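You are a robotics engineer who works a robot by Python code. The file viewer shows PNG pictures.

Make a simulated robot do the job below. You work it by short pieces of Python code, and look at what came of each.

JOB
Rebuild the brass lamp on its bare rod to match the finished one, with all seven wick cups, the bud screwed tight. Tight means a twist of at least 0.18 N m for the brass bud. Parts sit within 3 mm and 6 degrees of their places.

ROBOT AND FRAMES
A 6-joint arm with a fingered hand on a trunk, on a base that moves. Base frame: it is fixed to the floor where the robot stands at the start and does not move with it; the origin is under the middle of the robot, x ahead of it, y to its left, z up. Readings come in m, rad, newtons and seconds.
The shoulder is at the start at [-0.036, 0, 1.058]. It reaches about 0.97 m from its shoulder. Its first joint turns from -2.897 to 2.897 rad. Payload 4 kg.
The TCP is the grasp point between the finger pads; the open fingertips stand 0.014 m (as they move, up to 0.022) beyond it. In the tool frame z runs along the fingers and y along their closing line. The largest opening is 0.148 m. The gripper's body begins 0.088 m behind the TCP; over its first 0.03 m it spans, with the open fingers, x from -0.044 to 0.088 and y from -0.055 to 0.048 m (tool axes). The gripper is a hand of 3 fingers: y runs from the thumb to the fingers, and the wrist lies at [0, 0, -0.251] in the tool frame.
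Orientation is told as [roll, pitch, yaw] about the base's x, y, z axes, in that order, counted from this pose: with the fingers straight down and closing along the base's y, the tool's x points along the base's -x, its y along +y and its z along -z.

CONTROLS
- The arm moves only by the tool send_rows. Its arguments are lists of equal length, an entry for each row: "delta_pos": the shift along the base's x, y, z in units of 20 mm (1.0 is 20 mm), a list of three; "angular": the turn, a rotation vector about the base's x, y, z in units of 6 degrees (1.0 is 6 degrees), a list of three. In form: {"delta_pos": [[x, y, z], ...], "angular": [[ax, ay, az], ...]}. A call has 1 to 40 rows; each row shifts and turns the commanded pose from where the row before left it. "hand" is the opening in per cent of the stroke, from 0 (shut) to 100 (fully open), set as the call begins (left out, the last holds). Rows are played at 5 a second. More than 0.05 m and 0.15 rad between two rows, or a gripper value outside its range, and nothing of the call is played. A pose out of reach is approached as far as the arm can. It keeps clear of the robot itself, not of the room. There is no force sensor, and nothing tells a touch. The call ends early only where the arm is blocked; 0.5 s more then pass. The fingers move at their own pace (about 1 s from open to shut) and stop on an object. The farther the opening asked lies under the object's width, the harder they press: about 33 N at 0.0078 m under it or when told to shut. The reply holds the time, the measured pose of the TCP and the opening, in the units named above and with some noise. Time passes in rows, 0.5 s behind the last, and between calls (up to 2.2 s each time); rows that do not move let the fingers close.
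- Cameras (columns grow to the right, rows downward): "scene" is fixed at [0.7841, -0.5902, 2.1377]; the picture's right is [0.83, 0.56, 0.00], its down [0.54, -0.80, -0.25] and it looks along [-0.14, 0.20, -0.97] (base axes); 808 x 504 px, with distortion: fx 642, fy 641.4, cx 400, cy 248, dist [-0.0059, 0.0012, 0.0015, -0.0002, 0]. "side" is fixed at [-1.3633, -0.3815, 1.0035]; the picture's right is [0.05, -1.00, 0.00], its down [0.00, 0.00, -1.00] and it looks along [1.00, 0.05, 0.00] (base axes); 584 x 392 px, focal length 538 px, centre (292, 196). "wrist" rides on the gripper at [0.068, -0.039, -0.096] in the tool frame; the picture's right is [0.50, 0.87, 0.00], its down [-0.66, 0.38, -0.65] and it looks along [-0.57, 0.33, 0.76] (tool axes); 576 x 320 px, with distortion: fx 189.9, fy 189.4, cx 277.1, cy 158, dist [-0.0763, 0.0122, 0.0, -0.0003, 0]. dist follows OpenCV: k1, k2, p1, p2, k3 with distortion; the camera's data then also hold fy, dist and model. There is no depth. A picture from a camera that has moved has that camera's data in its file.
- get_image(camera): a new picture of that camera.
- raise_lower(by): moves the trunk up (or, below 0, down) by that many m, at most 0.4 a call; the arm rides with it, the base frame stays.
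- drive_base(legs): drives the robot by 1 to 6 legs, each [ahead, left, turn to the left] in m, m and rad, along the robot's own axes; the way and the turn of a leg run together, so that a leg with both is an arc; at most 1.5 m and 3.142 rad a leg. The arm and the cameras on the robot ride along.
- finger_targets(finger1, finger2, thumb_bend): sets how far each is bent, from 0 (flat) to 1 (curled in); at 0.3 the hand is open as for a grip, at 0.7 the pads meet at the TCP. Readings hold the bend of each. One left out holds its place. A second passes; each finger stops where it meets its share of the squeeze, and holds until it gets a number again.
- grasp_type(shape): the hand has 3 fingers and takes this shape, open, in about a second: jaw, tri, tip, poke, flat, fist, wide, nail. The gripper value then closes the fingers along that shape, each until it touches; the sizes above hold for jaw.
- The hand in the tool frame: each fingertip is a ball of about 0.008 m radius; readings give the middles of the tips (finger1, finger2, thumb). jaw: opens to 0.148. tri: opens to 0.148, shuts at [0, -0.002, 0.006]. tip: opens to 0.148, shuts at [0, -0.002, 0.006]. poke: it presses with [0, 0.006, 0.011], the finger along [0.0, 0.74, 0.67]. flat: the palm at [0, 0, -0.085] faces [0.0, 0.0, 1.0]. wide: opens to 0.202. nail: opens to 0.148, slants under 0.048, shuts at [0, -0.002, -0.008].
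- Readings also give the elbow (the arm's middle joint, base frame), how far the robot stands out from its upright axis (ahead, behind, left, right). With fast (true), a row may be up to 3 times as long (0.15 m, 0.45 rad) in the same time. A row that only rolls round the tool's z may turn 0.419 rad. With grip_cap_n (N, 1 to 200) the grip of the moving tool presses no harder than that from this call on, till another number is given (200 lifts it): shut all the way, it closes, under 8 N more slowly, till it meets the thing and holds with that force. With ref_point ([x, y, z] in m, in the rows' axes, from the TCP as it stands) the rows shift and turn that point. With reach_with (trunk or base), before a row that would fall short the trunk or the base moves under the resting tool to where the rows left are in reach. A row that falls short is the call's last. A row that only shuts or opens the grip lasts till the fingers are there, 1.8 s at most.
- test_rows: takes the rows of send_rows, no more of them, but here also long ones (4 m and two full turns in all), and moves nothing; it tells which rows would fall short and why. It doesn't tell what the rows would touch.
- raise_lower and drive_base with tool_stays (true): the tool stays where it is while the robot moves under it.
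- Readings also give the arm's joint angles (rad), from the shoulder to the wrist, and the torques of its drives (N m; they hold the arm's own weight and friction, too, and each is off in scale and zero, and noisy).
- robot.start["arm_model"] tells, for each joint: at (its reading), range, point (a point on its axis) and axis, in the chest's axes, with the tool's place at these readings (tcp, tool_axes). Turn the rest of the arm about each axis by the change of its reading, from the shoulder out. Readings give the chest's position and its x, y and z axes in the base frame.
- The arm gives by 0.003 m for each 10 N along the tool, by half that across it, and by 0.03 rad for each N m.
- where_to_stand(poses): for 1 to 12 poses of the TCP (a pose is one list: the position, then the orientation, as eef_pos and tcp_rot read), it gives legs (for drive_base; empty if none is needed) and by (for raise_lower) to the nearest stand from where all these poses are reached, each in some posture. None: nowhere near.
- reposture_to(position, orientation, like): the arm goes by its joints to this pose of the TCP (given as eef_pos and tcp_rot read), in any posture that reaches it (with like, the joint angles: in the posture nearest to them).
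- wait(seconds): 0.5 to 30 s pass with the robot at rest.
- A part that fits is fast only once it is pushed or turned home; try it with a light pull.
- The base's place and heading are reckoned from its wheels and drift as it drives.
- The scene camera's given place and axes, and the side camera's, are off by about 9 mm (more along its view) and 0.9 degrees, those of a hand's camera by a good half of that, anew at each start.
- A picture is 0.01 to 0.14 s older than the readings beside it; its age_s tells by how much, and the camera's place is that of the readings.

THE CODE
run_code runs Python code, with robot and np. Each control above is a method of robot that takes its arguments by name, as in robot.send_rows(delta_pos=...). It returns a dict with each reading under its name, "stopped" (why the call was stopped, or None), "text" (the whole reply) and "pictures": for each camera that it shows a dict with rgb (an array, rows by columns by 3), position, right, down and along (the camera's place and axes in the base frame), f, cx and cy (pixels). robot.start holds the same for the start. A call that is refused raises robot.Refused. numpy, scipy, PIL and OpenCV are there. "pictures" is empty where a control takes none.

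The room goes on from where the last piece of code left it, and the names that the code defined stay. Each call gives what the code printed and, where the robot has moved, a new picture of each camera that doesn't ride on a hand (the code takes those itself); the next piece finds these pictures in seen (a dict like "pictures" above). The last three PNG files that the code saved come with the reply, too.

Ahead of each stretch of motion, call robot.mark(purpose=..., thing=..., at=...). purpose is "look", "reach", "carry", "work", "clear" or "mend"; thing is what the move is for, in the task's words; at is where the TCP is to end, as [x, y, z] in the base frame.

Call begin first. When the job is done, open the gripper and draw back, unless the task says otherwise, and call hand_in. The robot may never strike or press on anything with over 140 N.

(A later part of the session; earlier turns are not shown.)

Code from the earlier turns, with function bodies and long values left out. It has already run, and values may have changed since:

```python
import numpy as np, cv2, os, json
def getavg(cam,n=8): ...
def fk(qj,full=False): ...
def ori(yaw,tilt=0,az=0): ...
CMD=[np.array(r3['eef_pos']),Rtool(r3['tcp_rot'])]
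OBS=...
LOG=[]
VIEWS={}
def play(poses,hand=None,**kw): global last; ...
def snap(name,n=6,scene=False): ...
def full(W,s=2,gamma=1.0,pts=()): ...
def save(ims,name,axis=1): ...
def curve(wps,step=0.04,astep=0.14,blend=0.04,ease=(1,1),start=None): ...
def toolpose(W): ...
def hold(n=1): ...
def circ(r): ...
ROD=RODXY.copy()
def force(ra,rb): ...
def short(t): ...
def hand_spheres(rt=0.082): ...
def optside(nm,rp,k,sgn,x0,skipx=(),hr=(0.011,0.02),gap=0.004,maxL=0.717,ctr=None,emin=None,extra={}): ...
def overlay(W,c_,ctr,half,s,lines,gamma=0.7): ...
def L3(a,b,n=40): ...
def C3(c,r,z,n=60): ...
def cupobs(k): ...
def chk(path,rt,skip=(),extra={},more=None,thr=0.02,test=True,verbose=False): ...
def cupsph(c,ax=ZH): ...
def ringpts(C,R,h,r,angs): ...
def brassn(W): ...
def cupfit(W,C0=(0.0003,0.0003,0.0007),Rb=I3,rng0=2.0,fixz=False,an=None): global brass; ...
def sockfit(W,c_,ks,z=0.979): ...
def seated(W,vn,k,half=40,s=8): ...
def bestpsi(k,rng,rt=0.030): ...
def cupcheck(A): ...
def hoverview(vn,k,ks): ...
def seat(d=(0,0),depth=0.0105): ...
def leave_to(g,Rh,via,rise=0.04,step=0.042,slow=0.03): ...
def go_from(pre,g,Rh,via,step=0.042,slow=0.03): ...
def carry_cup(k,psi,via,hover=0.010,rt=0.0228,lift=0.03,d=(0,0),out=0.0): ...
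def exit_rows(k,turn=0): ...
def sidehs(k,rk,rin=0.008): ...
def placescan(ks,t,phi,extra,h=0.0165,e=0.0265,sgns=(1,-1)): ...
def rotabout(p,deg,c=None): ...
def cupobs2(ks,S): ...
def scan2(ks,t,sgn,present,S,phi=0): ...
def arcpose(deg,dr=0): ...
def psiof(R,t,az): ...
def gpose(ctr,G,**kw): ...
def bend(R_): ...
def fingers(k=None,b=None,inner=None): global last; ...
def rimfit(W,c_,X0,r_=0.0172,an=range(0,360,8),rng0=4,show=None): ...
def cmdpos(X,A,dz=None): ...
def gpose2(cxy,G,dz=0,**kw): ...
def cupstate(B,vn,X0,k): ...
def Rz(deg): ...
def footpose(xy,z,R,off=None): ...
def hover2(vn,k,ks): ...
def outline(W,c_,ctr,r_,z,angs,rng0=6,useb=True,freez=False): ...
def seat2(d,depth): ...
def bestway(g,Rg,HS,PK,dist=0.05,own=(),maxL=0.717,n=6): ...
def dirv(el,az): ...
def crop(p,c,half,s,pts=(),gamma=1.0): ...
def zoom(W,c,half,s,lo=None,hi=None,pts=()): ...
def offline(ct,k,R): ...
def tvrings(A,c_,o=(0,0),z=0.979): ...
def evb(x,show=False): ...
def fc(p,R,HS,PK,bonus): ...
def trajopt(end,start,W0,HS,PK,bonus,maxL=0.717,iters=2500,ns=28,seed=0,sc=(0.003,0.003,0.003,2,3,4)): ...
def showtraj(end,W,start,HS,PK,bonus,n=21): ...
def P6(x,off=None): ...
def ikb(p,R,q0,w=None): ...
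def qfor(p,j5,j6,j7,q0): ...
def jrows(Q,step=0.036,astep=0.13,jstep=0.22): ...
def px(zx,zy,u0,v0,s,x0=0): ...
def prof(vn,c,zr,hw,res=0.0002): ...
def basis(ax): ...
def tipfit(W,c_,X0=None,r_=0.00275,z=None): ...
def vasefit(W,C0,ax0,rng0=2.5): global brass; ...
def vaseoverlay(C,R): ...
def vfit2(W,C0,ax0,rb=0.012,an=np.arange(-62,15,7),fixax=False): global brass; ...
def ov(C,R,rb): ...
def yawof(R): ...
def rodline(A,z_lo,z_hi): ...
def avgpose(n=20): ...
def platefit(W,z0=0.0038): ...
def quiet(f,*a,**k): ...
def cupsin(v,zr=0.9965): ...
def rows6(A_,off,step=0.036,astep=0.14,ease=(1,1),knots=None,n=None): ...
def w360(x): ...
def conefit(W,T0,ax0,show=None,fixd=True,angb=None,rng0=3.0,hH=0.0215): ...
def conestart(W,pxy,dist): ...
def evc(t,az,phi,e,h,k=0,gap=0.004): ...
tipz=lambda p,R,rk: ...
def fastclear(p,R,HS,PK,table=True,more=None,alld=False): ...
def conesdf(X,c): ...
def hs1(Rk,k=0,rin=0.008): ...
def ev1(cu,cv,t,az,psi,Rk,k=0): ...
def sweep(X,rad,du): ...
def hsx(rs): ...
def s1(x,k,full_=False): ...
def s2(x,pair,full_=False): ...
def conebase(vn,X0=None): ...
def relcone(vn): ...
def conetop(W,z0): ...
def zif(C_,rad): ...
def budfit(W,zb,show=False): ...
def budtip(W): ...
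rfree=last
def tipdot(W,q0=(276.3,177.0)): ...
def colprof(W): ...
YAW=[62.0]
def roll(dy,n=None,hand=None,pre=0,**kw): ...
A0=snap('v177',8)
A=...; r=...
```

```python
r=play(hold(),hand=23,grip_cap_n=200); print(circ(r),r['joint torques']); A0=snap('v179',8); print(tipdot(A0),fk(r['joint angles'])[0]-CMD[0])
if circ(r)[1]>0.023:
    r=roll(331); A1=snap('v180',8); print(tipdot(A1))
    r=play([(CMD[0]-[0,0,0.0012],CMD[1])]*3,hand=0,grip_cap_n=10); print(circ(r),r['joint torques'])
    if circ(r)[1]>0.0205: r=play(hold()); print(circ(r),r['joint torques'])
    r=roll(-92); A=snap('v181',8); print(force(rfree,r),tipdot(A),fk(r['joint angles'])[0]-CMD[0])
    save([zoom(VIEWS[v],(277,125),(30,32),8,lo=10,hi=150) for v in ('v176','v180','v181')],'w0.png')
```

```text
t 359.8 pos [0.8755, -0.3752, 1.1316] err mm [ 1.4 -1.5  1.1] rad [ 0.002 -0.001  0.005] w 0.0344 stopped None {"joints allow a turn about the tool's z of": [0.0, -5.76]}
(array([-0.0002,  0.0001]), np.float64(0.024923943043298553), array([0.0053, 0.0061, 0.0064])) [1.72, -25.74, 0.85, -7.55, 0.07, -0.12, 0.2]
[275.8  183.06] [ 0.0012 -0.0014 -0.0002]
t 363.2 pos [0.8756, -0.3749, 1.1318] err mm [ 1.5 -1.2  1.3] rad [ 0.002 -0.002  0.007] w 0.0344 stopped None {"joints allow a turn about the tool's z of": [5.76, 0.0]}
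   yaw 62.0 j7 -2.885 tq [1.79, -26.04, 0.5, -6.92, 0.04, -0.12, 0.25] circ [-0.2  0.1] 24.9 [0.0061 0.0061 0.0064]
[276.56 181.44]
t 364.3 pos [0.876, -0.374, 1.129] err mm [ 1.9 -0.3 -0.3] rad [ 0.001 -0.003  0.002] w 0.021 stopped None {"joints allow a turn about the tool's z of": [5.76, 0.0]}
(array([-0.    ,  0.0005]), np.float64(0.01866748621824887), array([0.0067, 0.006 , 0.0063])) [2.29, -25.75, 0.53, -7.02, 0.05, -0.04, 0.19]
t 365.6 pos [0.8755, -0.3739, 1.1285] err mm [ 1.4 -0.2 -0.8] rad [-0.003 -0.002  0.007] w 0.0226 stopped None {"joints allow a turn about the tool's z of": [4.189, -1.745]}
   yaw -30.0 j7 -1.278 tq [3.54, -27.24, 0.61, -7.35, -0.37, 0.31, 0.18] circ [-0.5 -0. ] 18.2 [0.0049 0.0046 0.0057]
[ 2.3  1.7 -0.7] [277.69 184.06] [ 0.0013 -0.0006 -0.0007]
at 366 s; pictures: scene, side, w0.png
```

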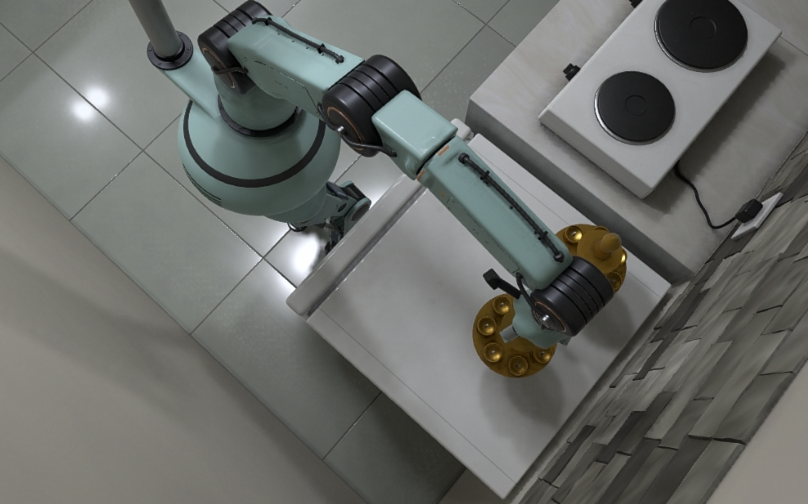

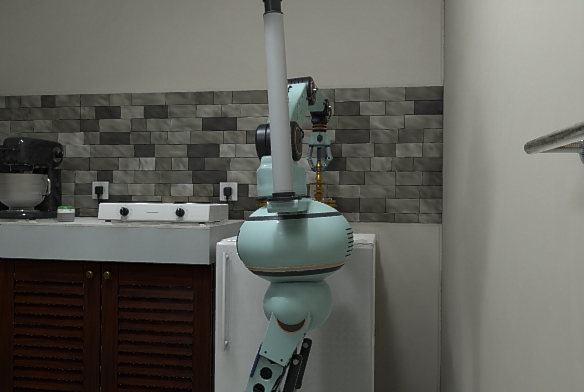

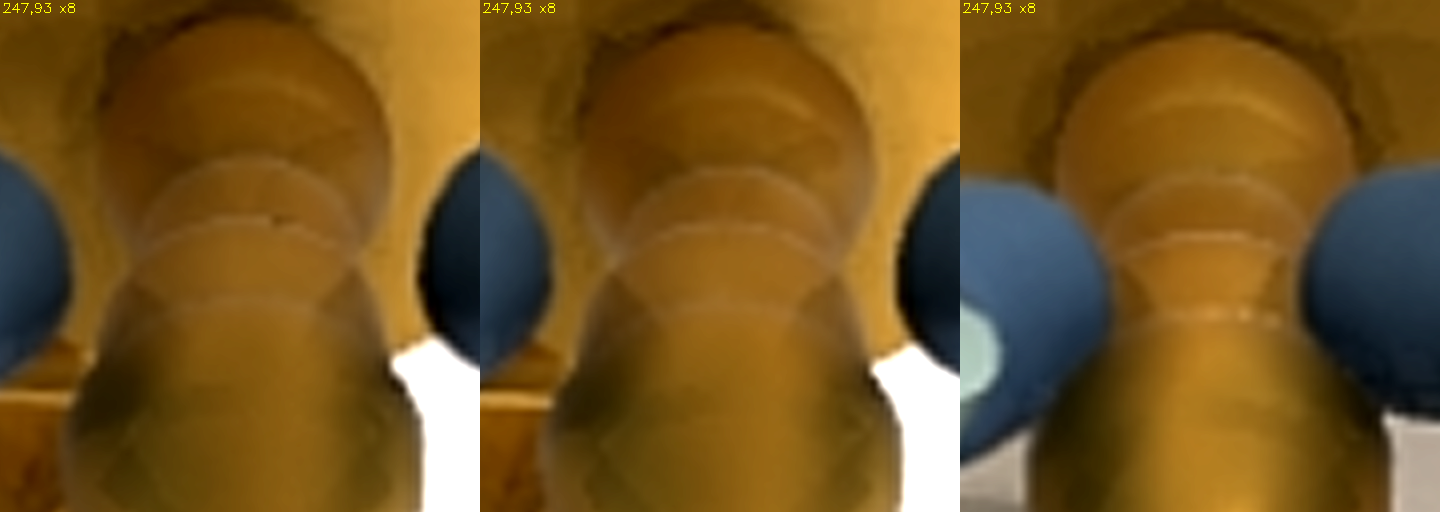

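```python
r=roll(-117); A=snap('v182',8); print(force(rfree,r),tipdot(A),fk(r['joint angles'])[0]-CMD[0])
if abs(r['joint torques'][6]-0.2)<0.075:
    r=roll(-92); A=snap('v183',8); print(force(rfree,r),tipdot(A),fk(r['joint angles'])[0]-CMD[0])
save([zoom(VIEWS[v],(277,125),(30,32),8,lo=10,hi=150) for v in ('v181','v182')]+[zoom(A,(277,125),(30,32),8,lo=10,hi=150)],'w0.png')
```

```text
t 367.5 pos [0.8753, -0.3738, 1.1296] err mm [ 1.2 -0.1  0.3] rad [ 0.001 -0.001  0.006] w 0.0225 stopped None {"joints allow a turn about the tool's z of": [2.094, -3.665]}
   yaw -147.0 j7 0.764 tq [3.72, -29.14, 0.22, -8.23, -0.17, 0.08, 0.18] circ [ 0.3 -0.2] 18.0 [0.0059 0.0052 0.0057]
[ 1.3  1.3 -3.2] [277.86 182.81] [ 0.0026  0.0011 -0.0003]
t 368.7 pos [0.8743, -0.3733, 1.129] err mm [ 0.2  0.4 -0.3] rad [ 0.004 -0.     0.003] w 0.0226 stopped None {"joints allow a turn about the tool's z of": [0.524, -5.236]}
   yaw -239.0 j7 2.37 tq [2.84, -29.15, 0.53, -8.78, -0.45, 0.17, 0.19] circ [-0.1 -0.2] 18.0 [0.0048 0.0062 0.0057]
[ 1.6  1.7 -3.8] [276.74 184.56] [ 0.0025 -0.001   0.0002]
at 369 s; pictures: scene, side, w0.png
```

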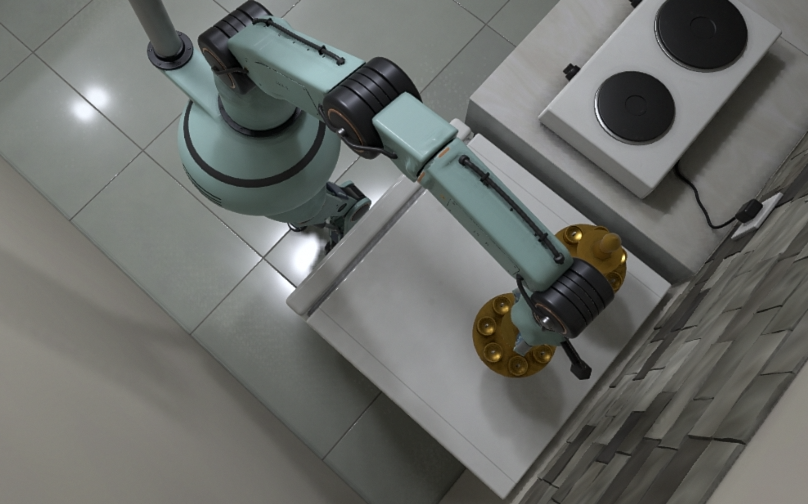

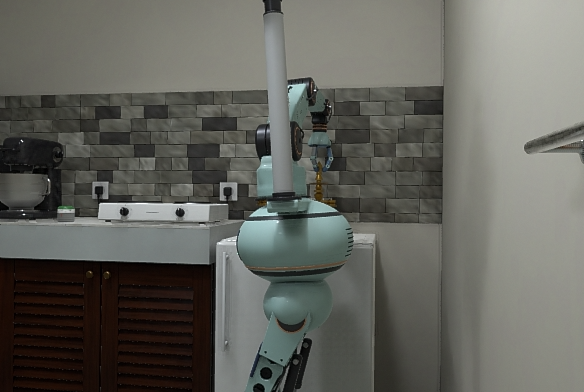

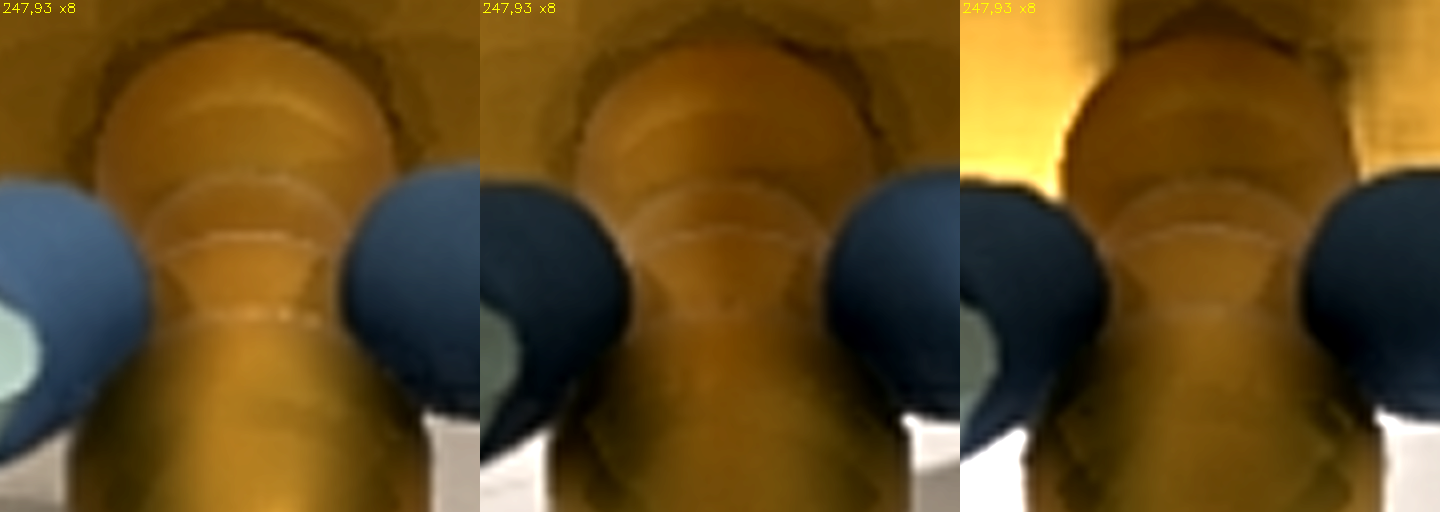

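```python
r=roll(-30); print(force(rfree,r))
tq=r['joint torques'][6]
r=play(hold(),hand=23,grip_cap_n=200); print(circ(r),r['joint torques']); A0=snap('v184',8); print(tipdot(A0),fk(r['joint angles'])[0]-CMD[0])
if circ(r)[1]>0.023:
    r=roll(331); A1=snap('v185',12); print(tipdot(A1))
    save([zoom(VIEWS[v],(277,140),(30,50),8,lo=10,hi=150) for v in ('v172','v176','v180','v185')],'w0.png')
def edges(v):
    g=VIEWS[v]['avg'].astype(np.float32); b=g[104:135,273:282,2].mean(1); b=b-cv2.blur(b[:,None],(1,7))[:,0]; out=[]
    for i in range(1,len(b)-1):
        if b[i]>b[i-1] and b[i]>=b[i+1] and b[i]>1.5: out.append(round(104+i+0.5*(b[i-1]-b[i+1])/(b[i-1]-2*b[i]+b[i+1]),2))
    return out
for v in ('v171','v172','v176','v180','v185','v175','v179','v184'): print(v,edges(v),tipdot(VIEWS[v]),np.round(VIEWS[v]['cmd'][0][2],4))
```

```text
t 369.5 pos [0.8741, -0.3735, 1.129] err mm [ 0.   0.2 -0.3] rad [ 0.005 -0.002  0.002] w 0.0223 stopped None {"joints allow a turn about the tool's z of": [0.0, -5.76]}
   yaw -269.0 j7 2.892 tq [2.93, -29.54, 0.58, -8.83, -0.35, 0.23, 0.16] circ [-0.1 -0.2] 18.0 [0.0048 0.0062 0.0057]
[ 1.8  1.4 -4.3]
t 371.2 pos [0.8758, -0.3746, 1.1293] err mm [ 1.7 -0.9  0. ] rad [ 0.004 -0.003  0.006] w 0.0353 stopped None {"joints allow a turn about the tool's z of": [0.0, -5.76]}
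(array([-0.0003, -0.0005]), np.float64(0.024635056710917348), array([0.0055, 0.0052, 0.006 ])) [1.78, -25.5, 1.04, -7.31, 0.05, -0.15, 0.21]
[276.68 182.56] [0.0021 0.0003 0.0005]
t 374.6 pos [0.8746, -0.3737, 1.1305] err mm [0.5 0.  1.2] rad [0.005 0.003 0.005] w 0.0353 stopped None {"joints allow a turn about the tool's z of": [5.76, 0.0]}
   yaw 62.0 j7 -2.887 tq [1.86, -26.18, 0.65, -6.93, 0.11, -0.16, 0.18] circ [-0.3 -0.5] 24.6 [0.0055 0.0052 0.006 ]
[276.27 180.69]
v171 [np.float32(111.18), np.float32(120.12), np.float32(129.25)] [276.3  180.19] 1.133
v172 [np.float32(111.87), np.float32(120.79), np.float32(130.01)] [275.66 180.94] 1.1315
v176 [np.float32(113.06), np.float32(120.21), np.float32(130.2)] [276.73 181.06] 1.1315
v180 [np.float32(114.1), np.float32(121.0), np.float32(130.86)] [276.56 181.44] 1.1305
v185 [np.float32(114.0), np.float32(120.08), np.float32(129.94)] [276.27 180.69] 1.1293
v175 [np.float32(112.33), np.float32(119.77), np.float32(129.43)] [276.41 181.69] 1.1315
v179 [np.float32(114.22), np.float32(121.14), np.float32(131.02)] [275.8  183.06] 1.1305
v184 [np.float32(114.52), np.float32(120.28), np.float32(130.28)] [276.68 182.56] 1.1293
at 375 s; pictures: scene, side, w0.png
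```

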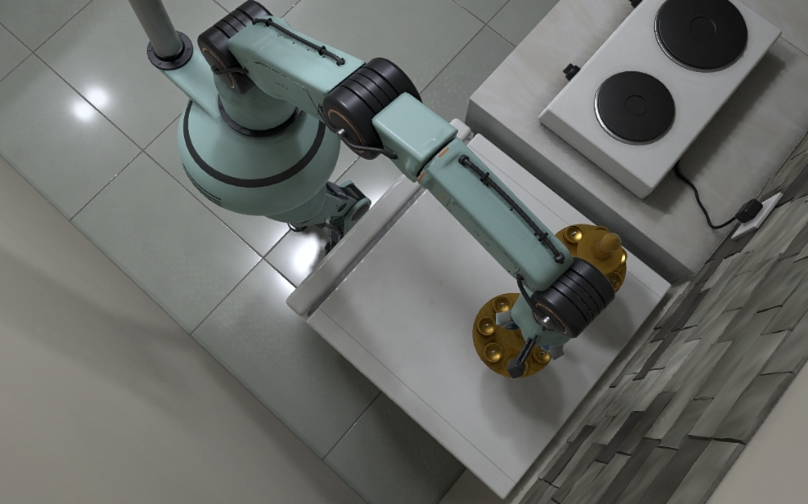

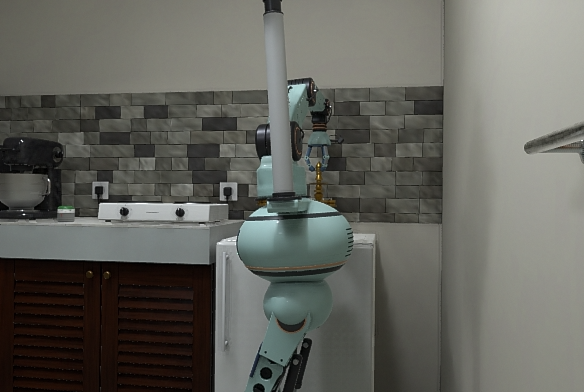

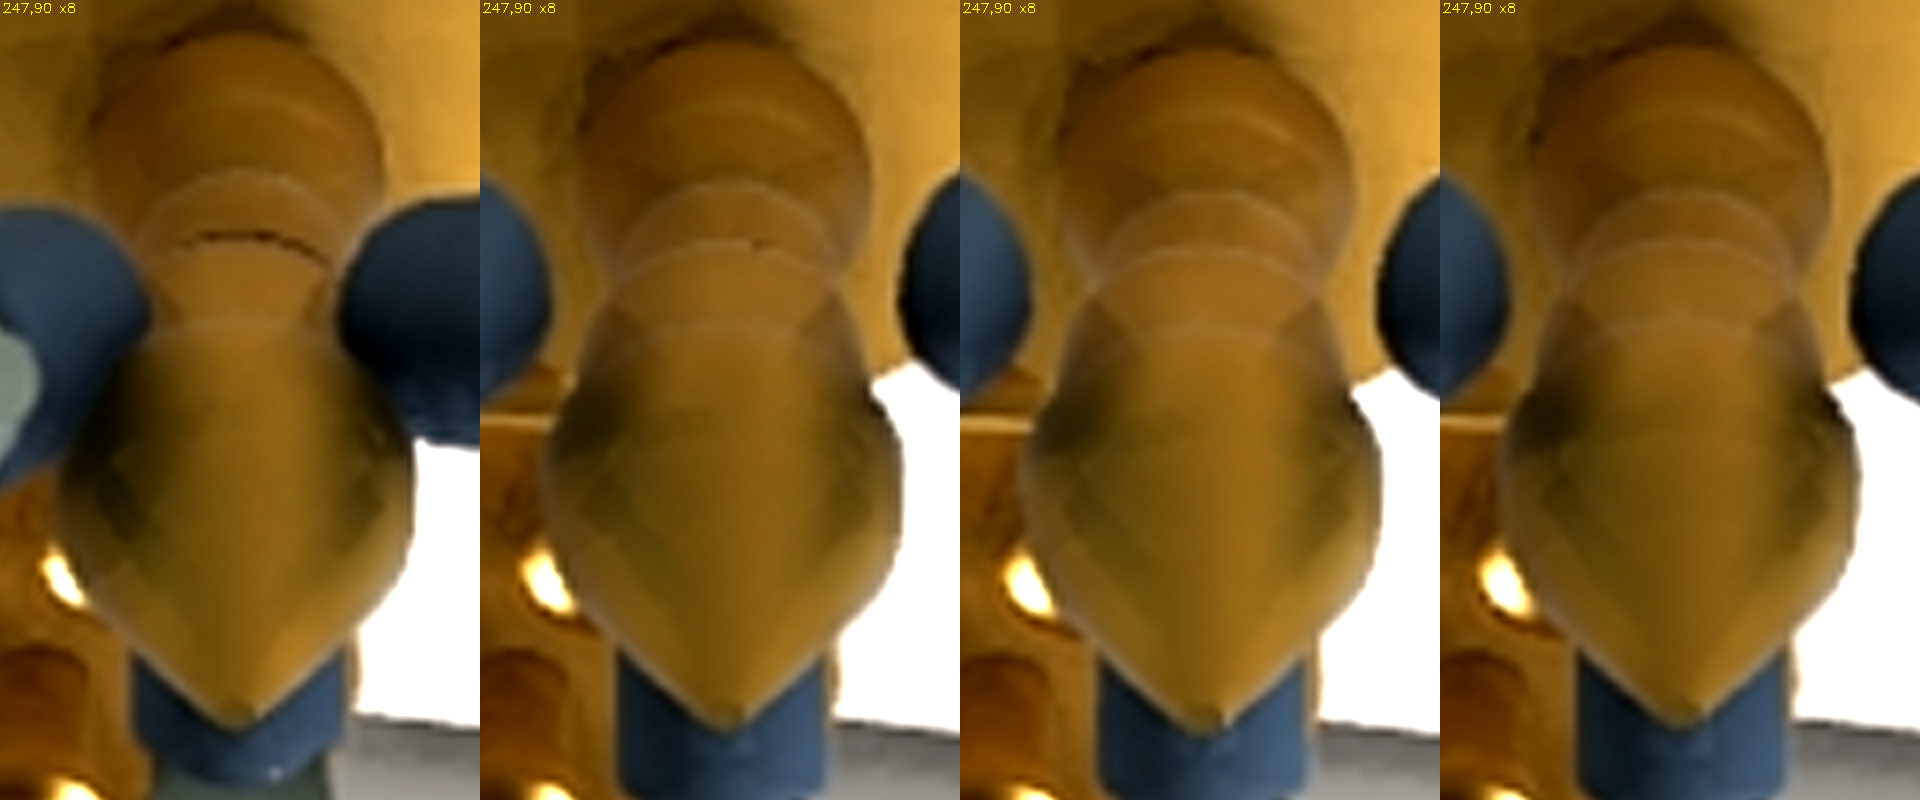

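```python
import inspect
robot.mark(purpose="work",thing="brass bud",at=[0.8741,-0.3737,1.1285])
r=play([(CMD[0]-[0,0,0.0008],CMD[1])]*3,hand=0,grip_cap_n=10); print(circ(r),r['joint torques'])
if circ(r)[1]>0.0195:
    r=play(hold()); print(circ(r))
for k in range(4):
    r=roll(-82.75)
    if abs(r['joint torques'][6]-0.2)>0.1 or r['stopped']: break
A=snap('v186',6); print(edges('v186'))
save(full(A['avg'],2) if False else A['avg'],'v186.png') if False else None
```

```text
t 375.8 pos [0.8752, -0.3748, 1.1282] err mm [ 1.1 -1.1 -0.3] rad [0.002 0.004 0.002] w 0.0227 stopped None {"joints allow a turn about the tool's z of": [5.76, 0.0]}
(array([-0.0001,  0.0005]), np.float64(0.018180153121030086), array([0.0043, 0.0048, 0.0059])) [2.23, -25.21, 0.64, -7.22, 0.07, 0.1, 0.2]
t 377.1 pos [0.8748, -0.3748, 1.1277] err mm [ 0.7 -1.1 -0.8] rad [-0.    -0.006  0.005] w 0.0227 stopped None {"joints allow a turn about the tool's z of": [4.363, -1.571]}
   yaw -20.75 j7 -1.44 tq [2.51, -25.74, 0.33, -7.31, -0.09, 0.29, 0.16] circ [-0.2  0.1] 18.5 [0.0043 0.0049 0.0054]
t 378.3 pos [0.875, -0.3745, 1.1278] err mm [ 0.9 -0.8 -0.7] rad [-0.006  0.    -0.002] w 0.0227 stopped None {"joints allow a turn about the tool's z of": [2.967, -2.967]}
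   yaw -103.5 j7 0.012 tq [3.6, -27.0, 0.96, -7.95, -0.26, 0.28, 0.19] circ [-0.2 -0.2] 18.2 [0.0063 0.0046 0.0054]
t 379.5 pos [0.8761, -0.3737, 1.1275] err mm [ 2.  0. -1.] rad [-0.006  0.001 -0.004] w 0.0226 stopped None {"joints allow a turn about the tool's z of": [1.571, -4.363]}
   yaw -186.25 j7 1.461 tq [2.29, -27.6, 0.6, -7.36, -0.13, 0.67, 0.22] circ [-0.3 -0.2] 18.1 [0.0043 0.0046 0.0063]
t 381.2 pos [0.8762, -0.374, 1.1275] err mm [ 2.1 -0.3 -1. ] rad [0.004 0.005 0.005] w 0.0227 stopped None {"joints allow a turn about the tool's z of": [0.0, -5.76]}
   yaw -269.0 j7 2.892 tq [2.04, -29.25, 0.9, -9.36, 0.06, -0.34, 0.28] circ [-0.3 -0.2] 18.1 [0.0043 0.0046 0.0063]
[np.float32(104.64), np.float32(115.9), np.float32(121.08), np.float32(130.9)]
at 381 s; pictures: scene, side
```

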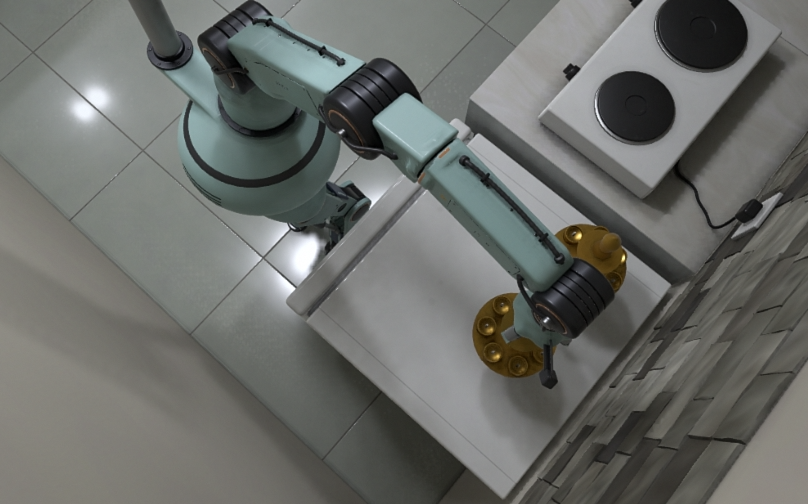

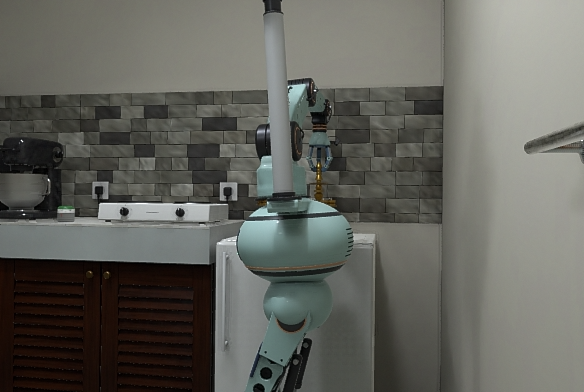

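```python
g=robot.get_image(camera='wrist'); print([k for k in g.keys()])
tq=[robot.get_image(camera='wrist').get('joint torques') for _ in range(6)]; print(tq)
from PIL import Image
ims=[]
for v in ('v183','v184','v185','v186'):
    if v in VIEWS:
        a=VIEWS[v]['avg'][70:170,227:327]
        ims.append(cv2.resize(np.clip(a*1.6,0,255).astype(np.uint8),None,fx=5,fy=5,interpolation=cv2.INTER_CUBIC)); print(v,edges(v),VIEWS[v]['read']['tcp_rot'],VIEWS[v]['read']['eef_pos'],VIEWS[v]['read']['width'])
Image.fromarray(np.vstack([np.hstack(ims[:2]),np.hstack(ims[2:])])).save('cmp.png')
Image.fromarray(cv2.resize(np.clip(VIEWS['v186']['avg'],0,255).astype(np.uint8),None,fx=2,fy=2,interpolation=cv2.INTER_CUBIC)).save('w.png')
```

```text
['stopped', 'text', 'taken', 'pictures']
[None, None, None, None, None, None]
v183 [np.float32(104.89), np.float32(115.94), np.float32(121.24), np.float32(131.31)] [-0.002, -0.003, 2.115] [0.8743, -0.3733, 1.129] 0.0226
v184 [np.float32(114.52), np.float32(120.28), np.float32(130.28)] [-0.003, -0.004, 1.594] [0.8758, -0.3746, 1.1293] 0.0353
v185 [np.float32(114.0), np.float32(120.08), np.float32(129.94)] [0.005, -0.003, 1.087] [0.8746, -0.3737, 1.1305] 0.0353
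v186 [np.float32(104.64), np.float32(115.9), np.float32(121.08), np.float32(130.9)] [0.005, -0.004, 1.593] [0.8762, -0.374, 1.1275] 0.0227
at 381 s; pictures: cmp.png, w.png
```

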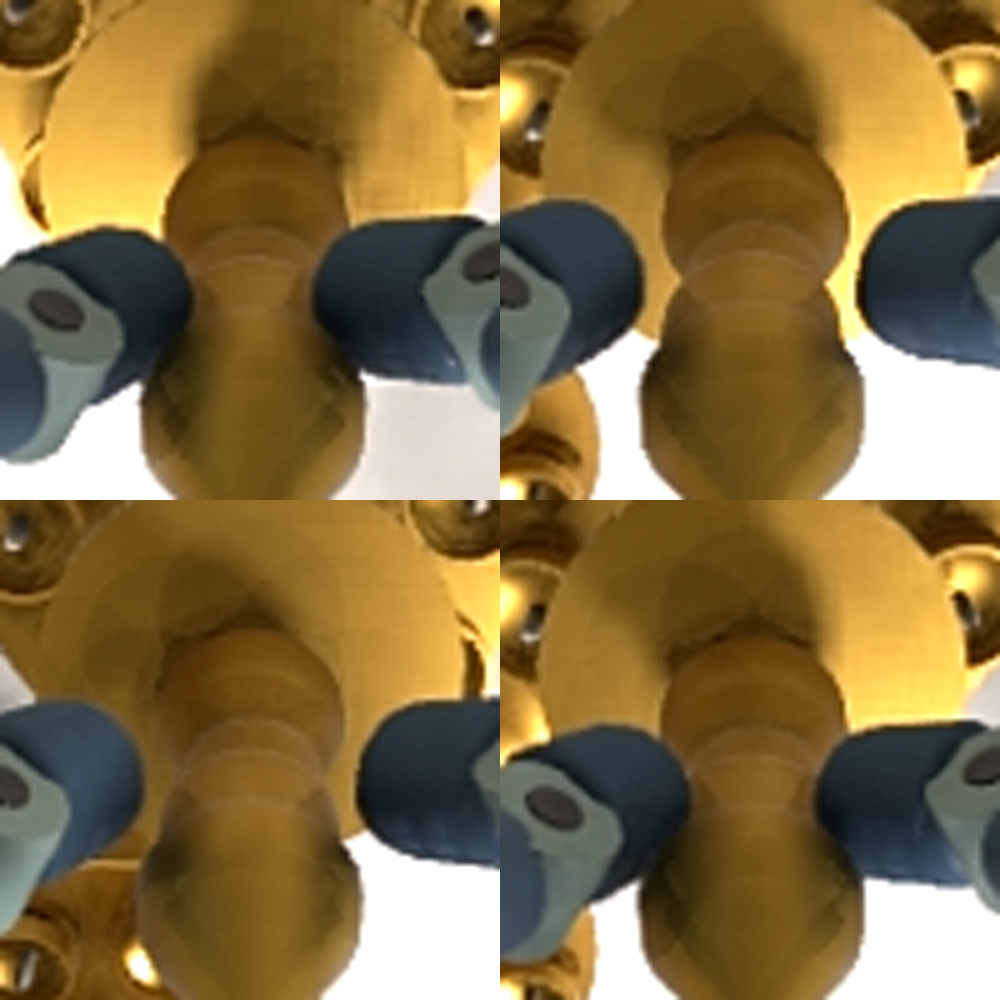

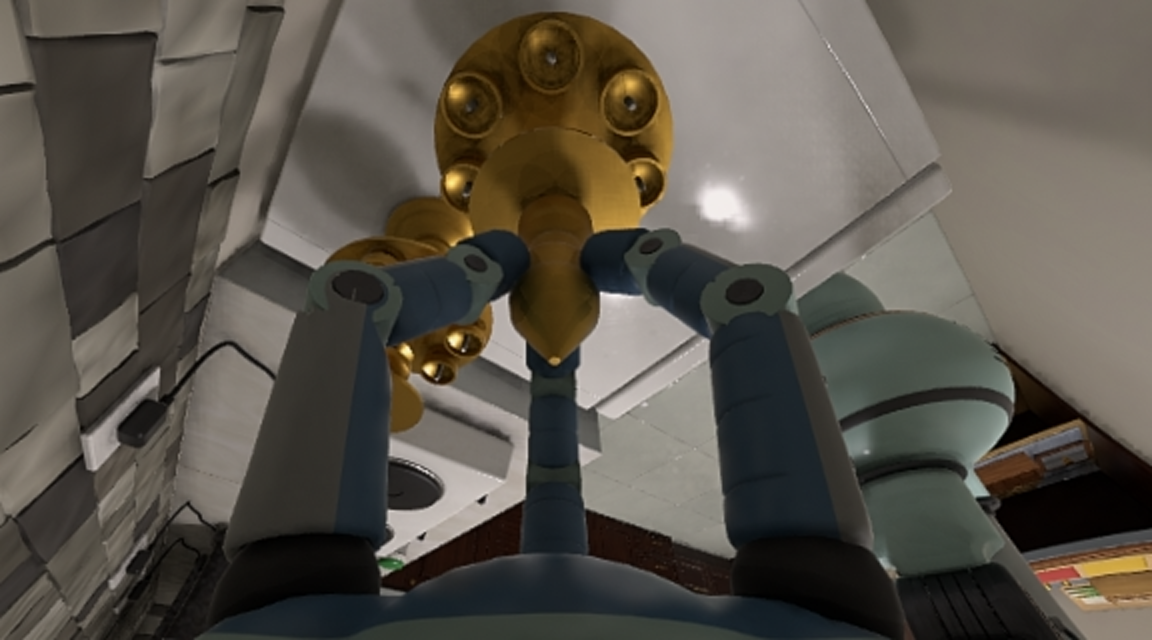

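```python
T=[robot.wait(seconds=0.5) for _ in range(3)]
for t in T: print(t['joint torques'],t['joint angles'][6],t['tcp_rot'],t['width'])
print([ (round(float(np.degrees(l[2]['joint angles'][6]))),l[2]['joint torques'][6],l[2]['width']) for l in LOG[-32:]])
```

```text
[2.08, -29.85, 0.37, -9.45, 0.07, -0.46, 0.14] 2.892 [0.005, -0.004, 1.595] 0.0227
[2.25, -29.68, 0.67, -9.39, 0.08, -0.53, 0.21] 2.892 [0.005, -0.002, 1.595] 0.0227
[2.28, -29.74, 0.63, -9.34, 0.12, -0.51, 0.15] 2.892 [0.005, -0.004, 1.595] 0.0227
[(-128, 0.2, 0.0183), (-125, 0.22, 0.0184), (-125, 0.2, 0.0185), (-125, 0.21, 0.0185), (-150, 0.16, 0.0423), (-150, 0.15, 0.0381), (-150, 0.14, 0.0216), (-165, 0.2, 0.0215), (-165, 0.25, 0.0216), (-165, 0.25, 0.0216), (-165, 0.18, 0.022), (0, 0.18, 0.0212), (166, 0.19, 0.0211), (166, 0.21, 0.035), (-165, 0.28, 0.0352), (-165, 0.19, 0.0214), (0, 0.2, 0.0214), (166, 0.25, 0.022), (166, 0.2, 0.0344), (-165, 0.25, 0.0344), (-165, 0.19, 0.021), (-73, 0.18, 0.0226), (44, 0.18, 0.0225), (136, 0.19, 0.0226), (166, 0.16, 0.0223), (166, 0.21, 0.0353), (-165, 0.18, 0.0353), (-165, 0.2, 0.0227), (-83, 0.16, 0.0227), (1, 0.19, 0.0227), (84, 0.22, 0.0226), (166, 0.28, 0.0227)]
at 383 s; pictures: scene, side
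```

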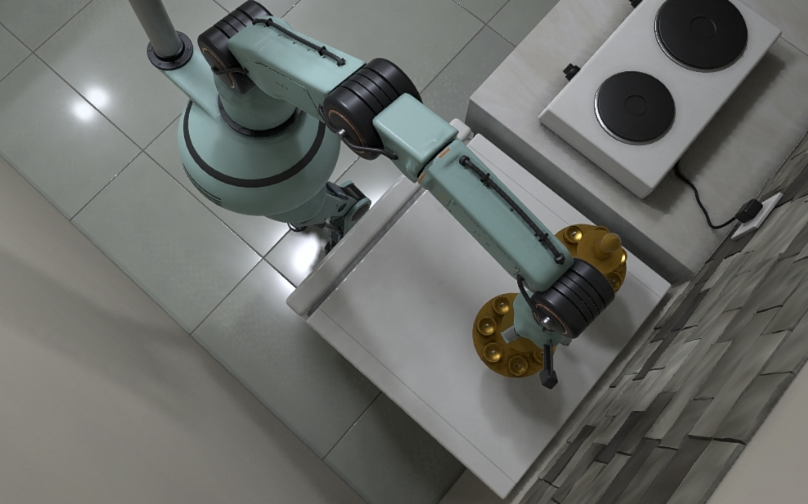

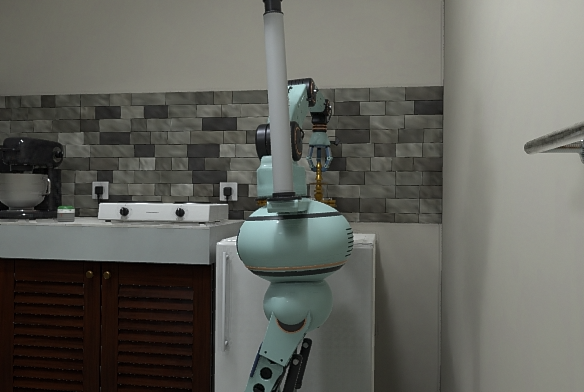

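```python
robot.mark(purpose="work",thing="brass bud",at=[0.8741,-0.3737,1.1270])
r=play(hold(),hand=23,grip_cap_n=200); print(circ(r))
assert circ(r)[1]>0.023
r=roll(331)
A=snap('v187',6); print(edges('v187'))
r=play([(CMD[0]-[0,0,0.0010],CMD[1])]*3,hand=0,grip_cap_n=14); print(circ(r),r['joint torques'])
if circ(r)[1]>0.0195:
    r=play(hold()); print(circ(r))
for k in range(4):
    CMD[0]=CMD[0].copy()
    r=roll(-82.75)
    if abs(r['joint torques'][6]-0.2)>0.1 or r['stopped']: break
A=snap('v188',6); print(edges('v188'))
```

```text
t 384.5 pos [0.8758, -0.3737, 1.1285] err mm [1.7 0.  0. ] rad [0.003 0.004 0.006] w 0.0344 stopped None {"joints allow a turn about the tool's z of": [0.0, -5.76]}
(array([-0.0004, -0.0002]), np.float64(0.02502646875296739), array([0.0057, 0.0055, 0.0058]))
t 387.9 pos [0.8748, -0.3727, 1.129] err mm [0.7 1.  0.5] rad [ 0.004 -0.001  0.004] w 0.0344 stopped None {"joints allow a turn about the tool's z of": [5.76, 0.0]}
   yaw 62.0 j7 -2.883 tq [1.59, -26.32, 0.25, -7.03, -0.06, -0.1, 0.12] circ [-0.  0.] 25.2 [0.0057 0.0055 0.0058]
[np.float32(113.76), np.float32(119.16), np.float32(128.74)]
t 389.4 pos [0.8748, -0.3738, 1.127] err mm [ 0.7 -0.1 -0.5] rad [ 0.003 -0.003  0.004] w 0.0234 stopped None {"joints allow a turn about the tool's z of": [5.76, 0.0]}
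(array([-0.0009, -0.0013]), np.float64(0.018600841463987664), array([0.0056, 0.0052, 0.0051])) [1.29, -27.04, 0.6, -7.21, 0.29, 0.0, 0.19]
t 390.7 pos [0.8756, -0.3721, 1.1262] err mm [ 1.5  1.6 -1.3] rad [-0.002 -0.002  0.   ] w 0.0233 stopped None {"joints allow a turn about the tool's z of": [4.363, -1.571]}
   yaw -20.75 j7 -1.435 tq [3.37, -26.55, 0.48, -7.47, -0.33, 0.46, 0.21] circ [-0.9  0.3] 17.8 [0.0056 0.0052 0.0054]
t 391.9 pos [0.8754, -0.3746, 1.1271] err mm [ 1.3 -0.9 -0.4] rad [-0.007 -0.002  0.005] w 0.0227 stopped None {"joints allow a turn about the tool's z of": [2.967, -2.967]}
   yaw -103.5 j7 0.005 tq [1.91, -27.12, 0.38, -7.42, 0.23, 0.59, 0.28] circ [0.8 0.3] 17.8 [0.005  0.0054 0.0054]
t 393.2 pos [0.8758, -0.3743, 1.1271] err mm [ 1.7 -0.6 -0.4] rad [0.004 0.001 0.009] w 0.0221 stopped None {"joints allow a turn about the tool's z of": [1.571, -4.363]}
   yaw -186.25 j7 1.443 tq [2.43, -27.5, 0.47, -7.58, 0.15, 0.7, 0.58] circ [-0.2 -0.6] 17.6 [0.0054 0.0057 0.0057]
[np.float32(116.83), np.float32(121.1), np.float32(130.94)]
at 393 s; pictures: scene, side
```

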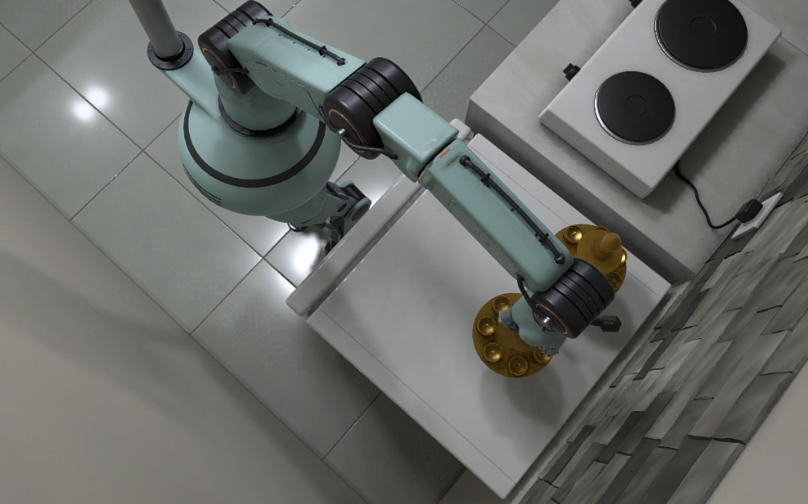

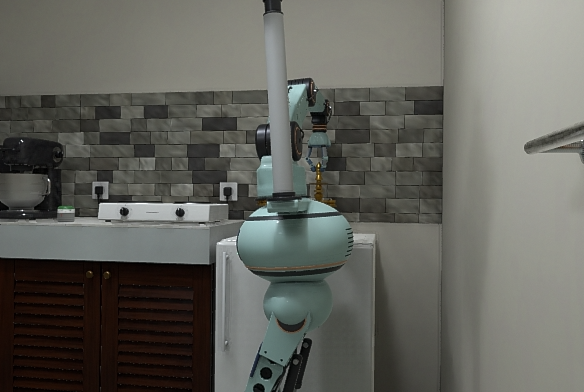

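```python
T=[robot.wait(seconds=0.5) for _ in range(2)]
for t in T: print(t['joint torques'],t['joint angles'][6],t['tcp_rot'],t['width'])
A=snap('v189',6,scene=True)
Image.fromarray(cv2.resize(np.clip(A['avg'],0,255).astype(np.uint8),None,fx=2,fy=2,interpolation=cv2.INTER_CUBIC)).save('w.png')
for v in ('v185','v186','v187','v189'):
    try: print(v); print(cupsin(v))
    except Exception as e: print(e)
```

```text
[2.36, -27.28, 0.28, -6.99, 0.17, 0.81, 0.5] 1.442 [-0.004, 0.001, 3.044] 0.0225
[2.37, -27.67, 0.69, -6.96, 0.25, 0.87, 0.52] 1.442 [-0.004, 0.001, 3.044] 0.0226
v185
{'s0': array([ 0.907 , -0.4197]), 's1': array([ 0.9329, -0.3767]), 's5': array([ 0.8243, -0.3899]), 's6': array([ 0.8583, -0.4241])}
v186
{'s0': array([ 0.9064, -0.4192]), 's1': array([ 0.9327, -0.3769]), 's6': array([ 0.8581, -0.4259])}
v187
{'s0': array([ 0.9061, -0.4184]), 's1': array([ 0.9326, -0.3782]), 's5': array([ 0.8244, -0.3914]), 's6': array([ 0.8576, -0.4249])}
v189
{'s0': array([ 0.9062, -0.4185]), 's1': array([ 0.9325, -0.376 ]), 's2': array([ 0.9159, -0.3319]), 's3': array([ 0.8697, -0.3172])}
at 394 s; pictures: scene, side, w.png
```

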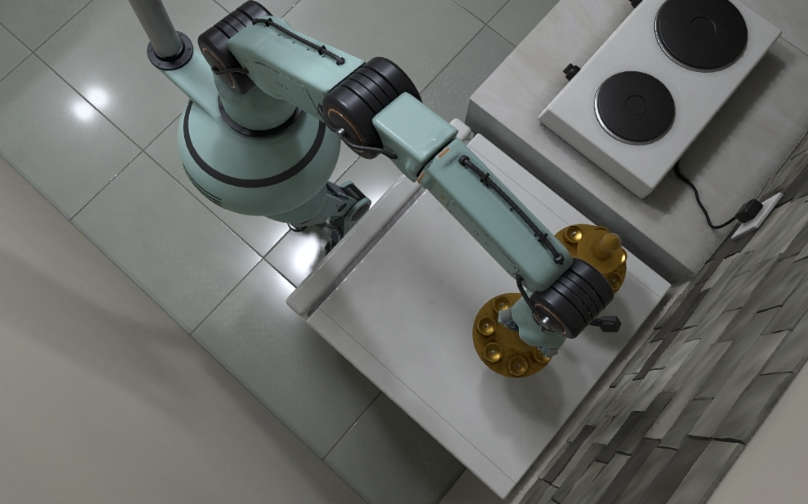

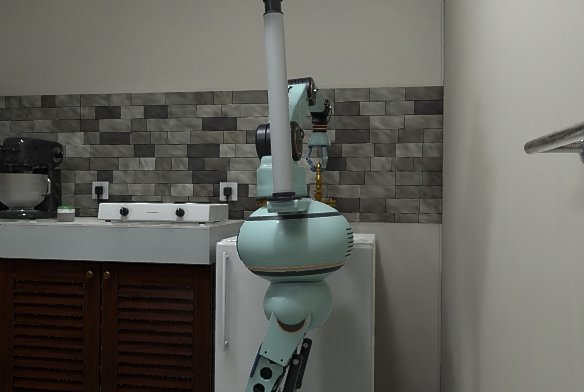

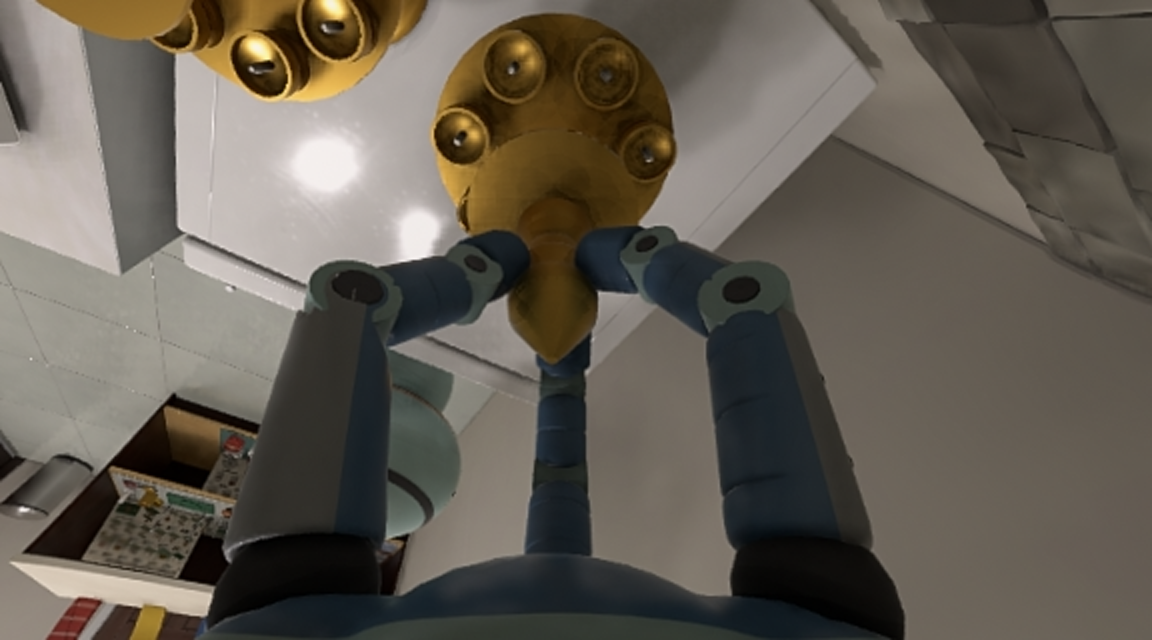

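```python
OBS['bud']=(np.array(ROD[:2]),0.0147,1.114,1.158)
p0=CMD[0].copy(); y0=YAW[0]
END=np.array([0.725,-0.262,1.195])
wps=[(p0+[-0.004,0.001,0.062],ori(y0+35)),(np.array([0.80,-0.325,1.195]),ori(y0+90)),(END,ori(-42))]
pathO=curve(wps,step=0.03,astep=0.14,blend=0.02)
print(len(pathO)); chk(pathO,0.082,verbose=True)
chk(pathO[:4],0.05)
```

```text
20
0 [ 0.874 -0.374  1.134] [1.63 0.88 0.79 0.07 1.48 1.39] bud 0.0432
1 [ 0.873 -0.373  1.148] [1.63 0.87 0.76 0.07 1.51 1.25] bud 0.0476
2 [ 0.872 -0.373  1.161] [1.63 0.87 0.72 0.07 1.55 1.12] bud 0.0515
3 [ 0.871 -0.373  1.175] [1.63 0.88 0.67 0.07 1.6  0.99] bud 0.0546
4 [ 0.869 -0.372  1.187] [1.63 0.87 0.64 0.07 1.63 0.86] bud 0.0567
5 [ 0.861 -0.367  1.19 ] [1.63 0.83 0.72 0.07 1.6  0.73] bud 0.0521
6 [ 0.851 -0.36   1.191] [1.62 0.77 0.82 0.07 1.55 0.6 ] bud 0.0484
7 [ 0.842 -0.353  1.192] [1.61 0.73 0.9  0.07 1.52 0.47] bud 0.0494
8 [ 0.832 -0.347  1.192] [1.6  0.68 0.98 0.07 1.49 0.34] bud 0.0554
9 [ 0.822 -0.34   1.193] [1.6  0.64 1.04 0.07 1.46 0.21] bud 0.0504
10 [ 0.813 -0.334  1.194] [1.59 0.6  1.1  0.07 1.43 0.09] bud 0.0451
11 [ 0.803 -0.327  1.195] [ 1.58  0.57  1.16  0.07  1.41 -0.04] bud 0.0401
12 [ 0.793 -0.319  1.195] [ 1.57  0.53  1.22  0.07  1.39 -0.16] bud 0.036
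13 [ 0.782 -0.31   1.195] [ 1.56  0.5   1.28  0.07  1.37 -0.29] bud 0.0347
14 [ 0.771 -0.301  1.195] [ 1.54  0.46  1.33  0.07  1.35 -0.41] bud 0.0377
15 [ 0.761 -0.292  1.195] [ 1.53  0.43  1.38  0.07  1.33 -0.53] bud 0.0454
16 [ 0.75  -0.283  1.195] [ 1.52  0.39  1.43  0.07  1.31 -0.65] bud 0.0575
17 [ 0.74  -0.274  1.195] [ 1.5   0.36  1.48  0.07  1.3  -0.77] bud 0.0731
18 [ 0.729 -0.266  1.195] [ 1.49  0.33  1.52  0.07  1.28 -0.89] bud 0.0911
19 [ 0.725 -0.262  1.195] [ 1.48  0.32  1.54  0.07  1.28 -0.93] bud 0.0989
rows 20 clear {} L 0.709 j7 [-0.93  1.39] j6min 1.28 dq 0.13
every row is in reach
rows 4 clear {} L 0.7067 j7 [0.99 1.39] j6min 1.48 dq 0.13
every row is in reach
at 394 s; pictures: scene, side
```

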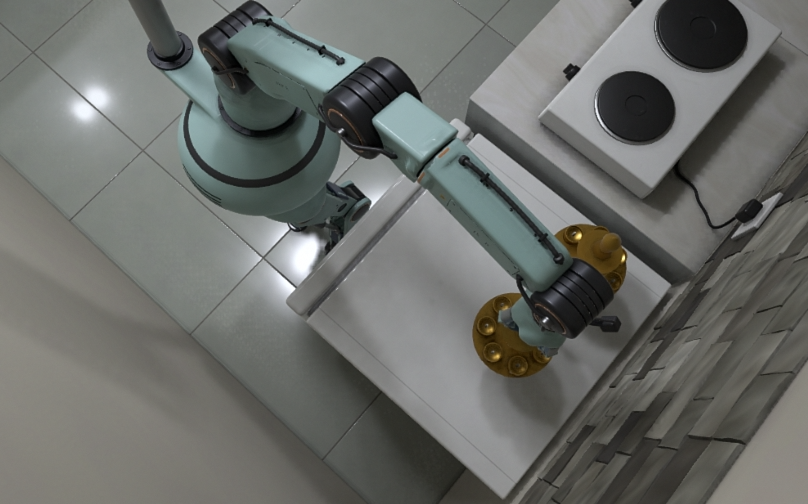

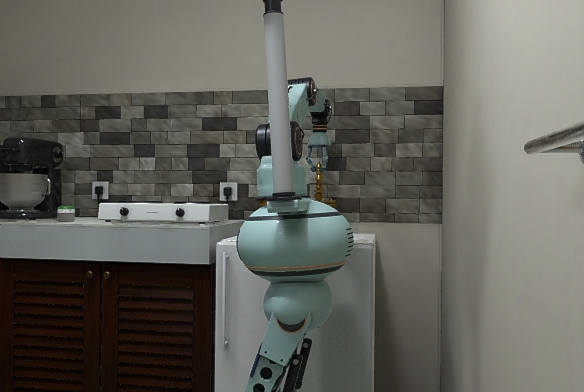

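```python
robot.mark(purpose="clear",thing="brass bud",at=END.tolist())
r=play(hold(),hand=100,grip_cap_n=200); print(circ(r),r['joint torques'])
assert circ(r)[1]>0.04
r=play(pathO); YAW[0]=-42.
A=snap('v190',10,scene=True)
Image.fromarray(cv2.resize(np.clip(A['avg'],0,255).astype(np.uint8),None,fx=2.5,fy=2.5,interpolation=cv2.INTER_CUBIC)).save('w.png')
```

```text
t 395.9 pos [0.8739, -0.373, 1.1279] err mm [-0.2  0.7  0.4] rad [0.004 0.001 0.006] w 0.147 stopped None {"joints allow a turn about the tool's z of": [1.571, -4.363]}
(array([-0.0004,  0.0004]), np.float64(0.08199157861843949), array([0.0063, 0.0064, 0.0064])) [2.1, -25.46, 0.12, -7.02, 0.19, -0.14, 0.18]
t 400.3 pos [0.7267, -0.2619, 1.1962] err mm [1.7 0.1 1.2] rad [ 0.004 -0.005  0.005] w 0.1469 stopped None {"joints allow a turn about the tool's z of": [3.84, -1.92]}
at 400 s; pictures: scene, side, w.png
```

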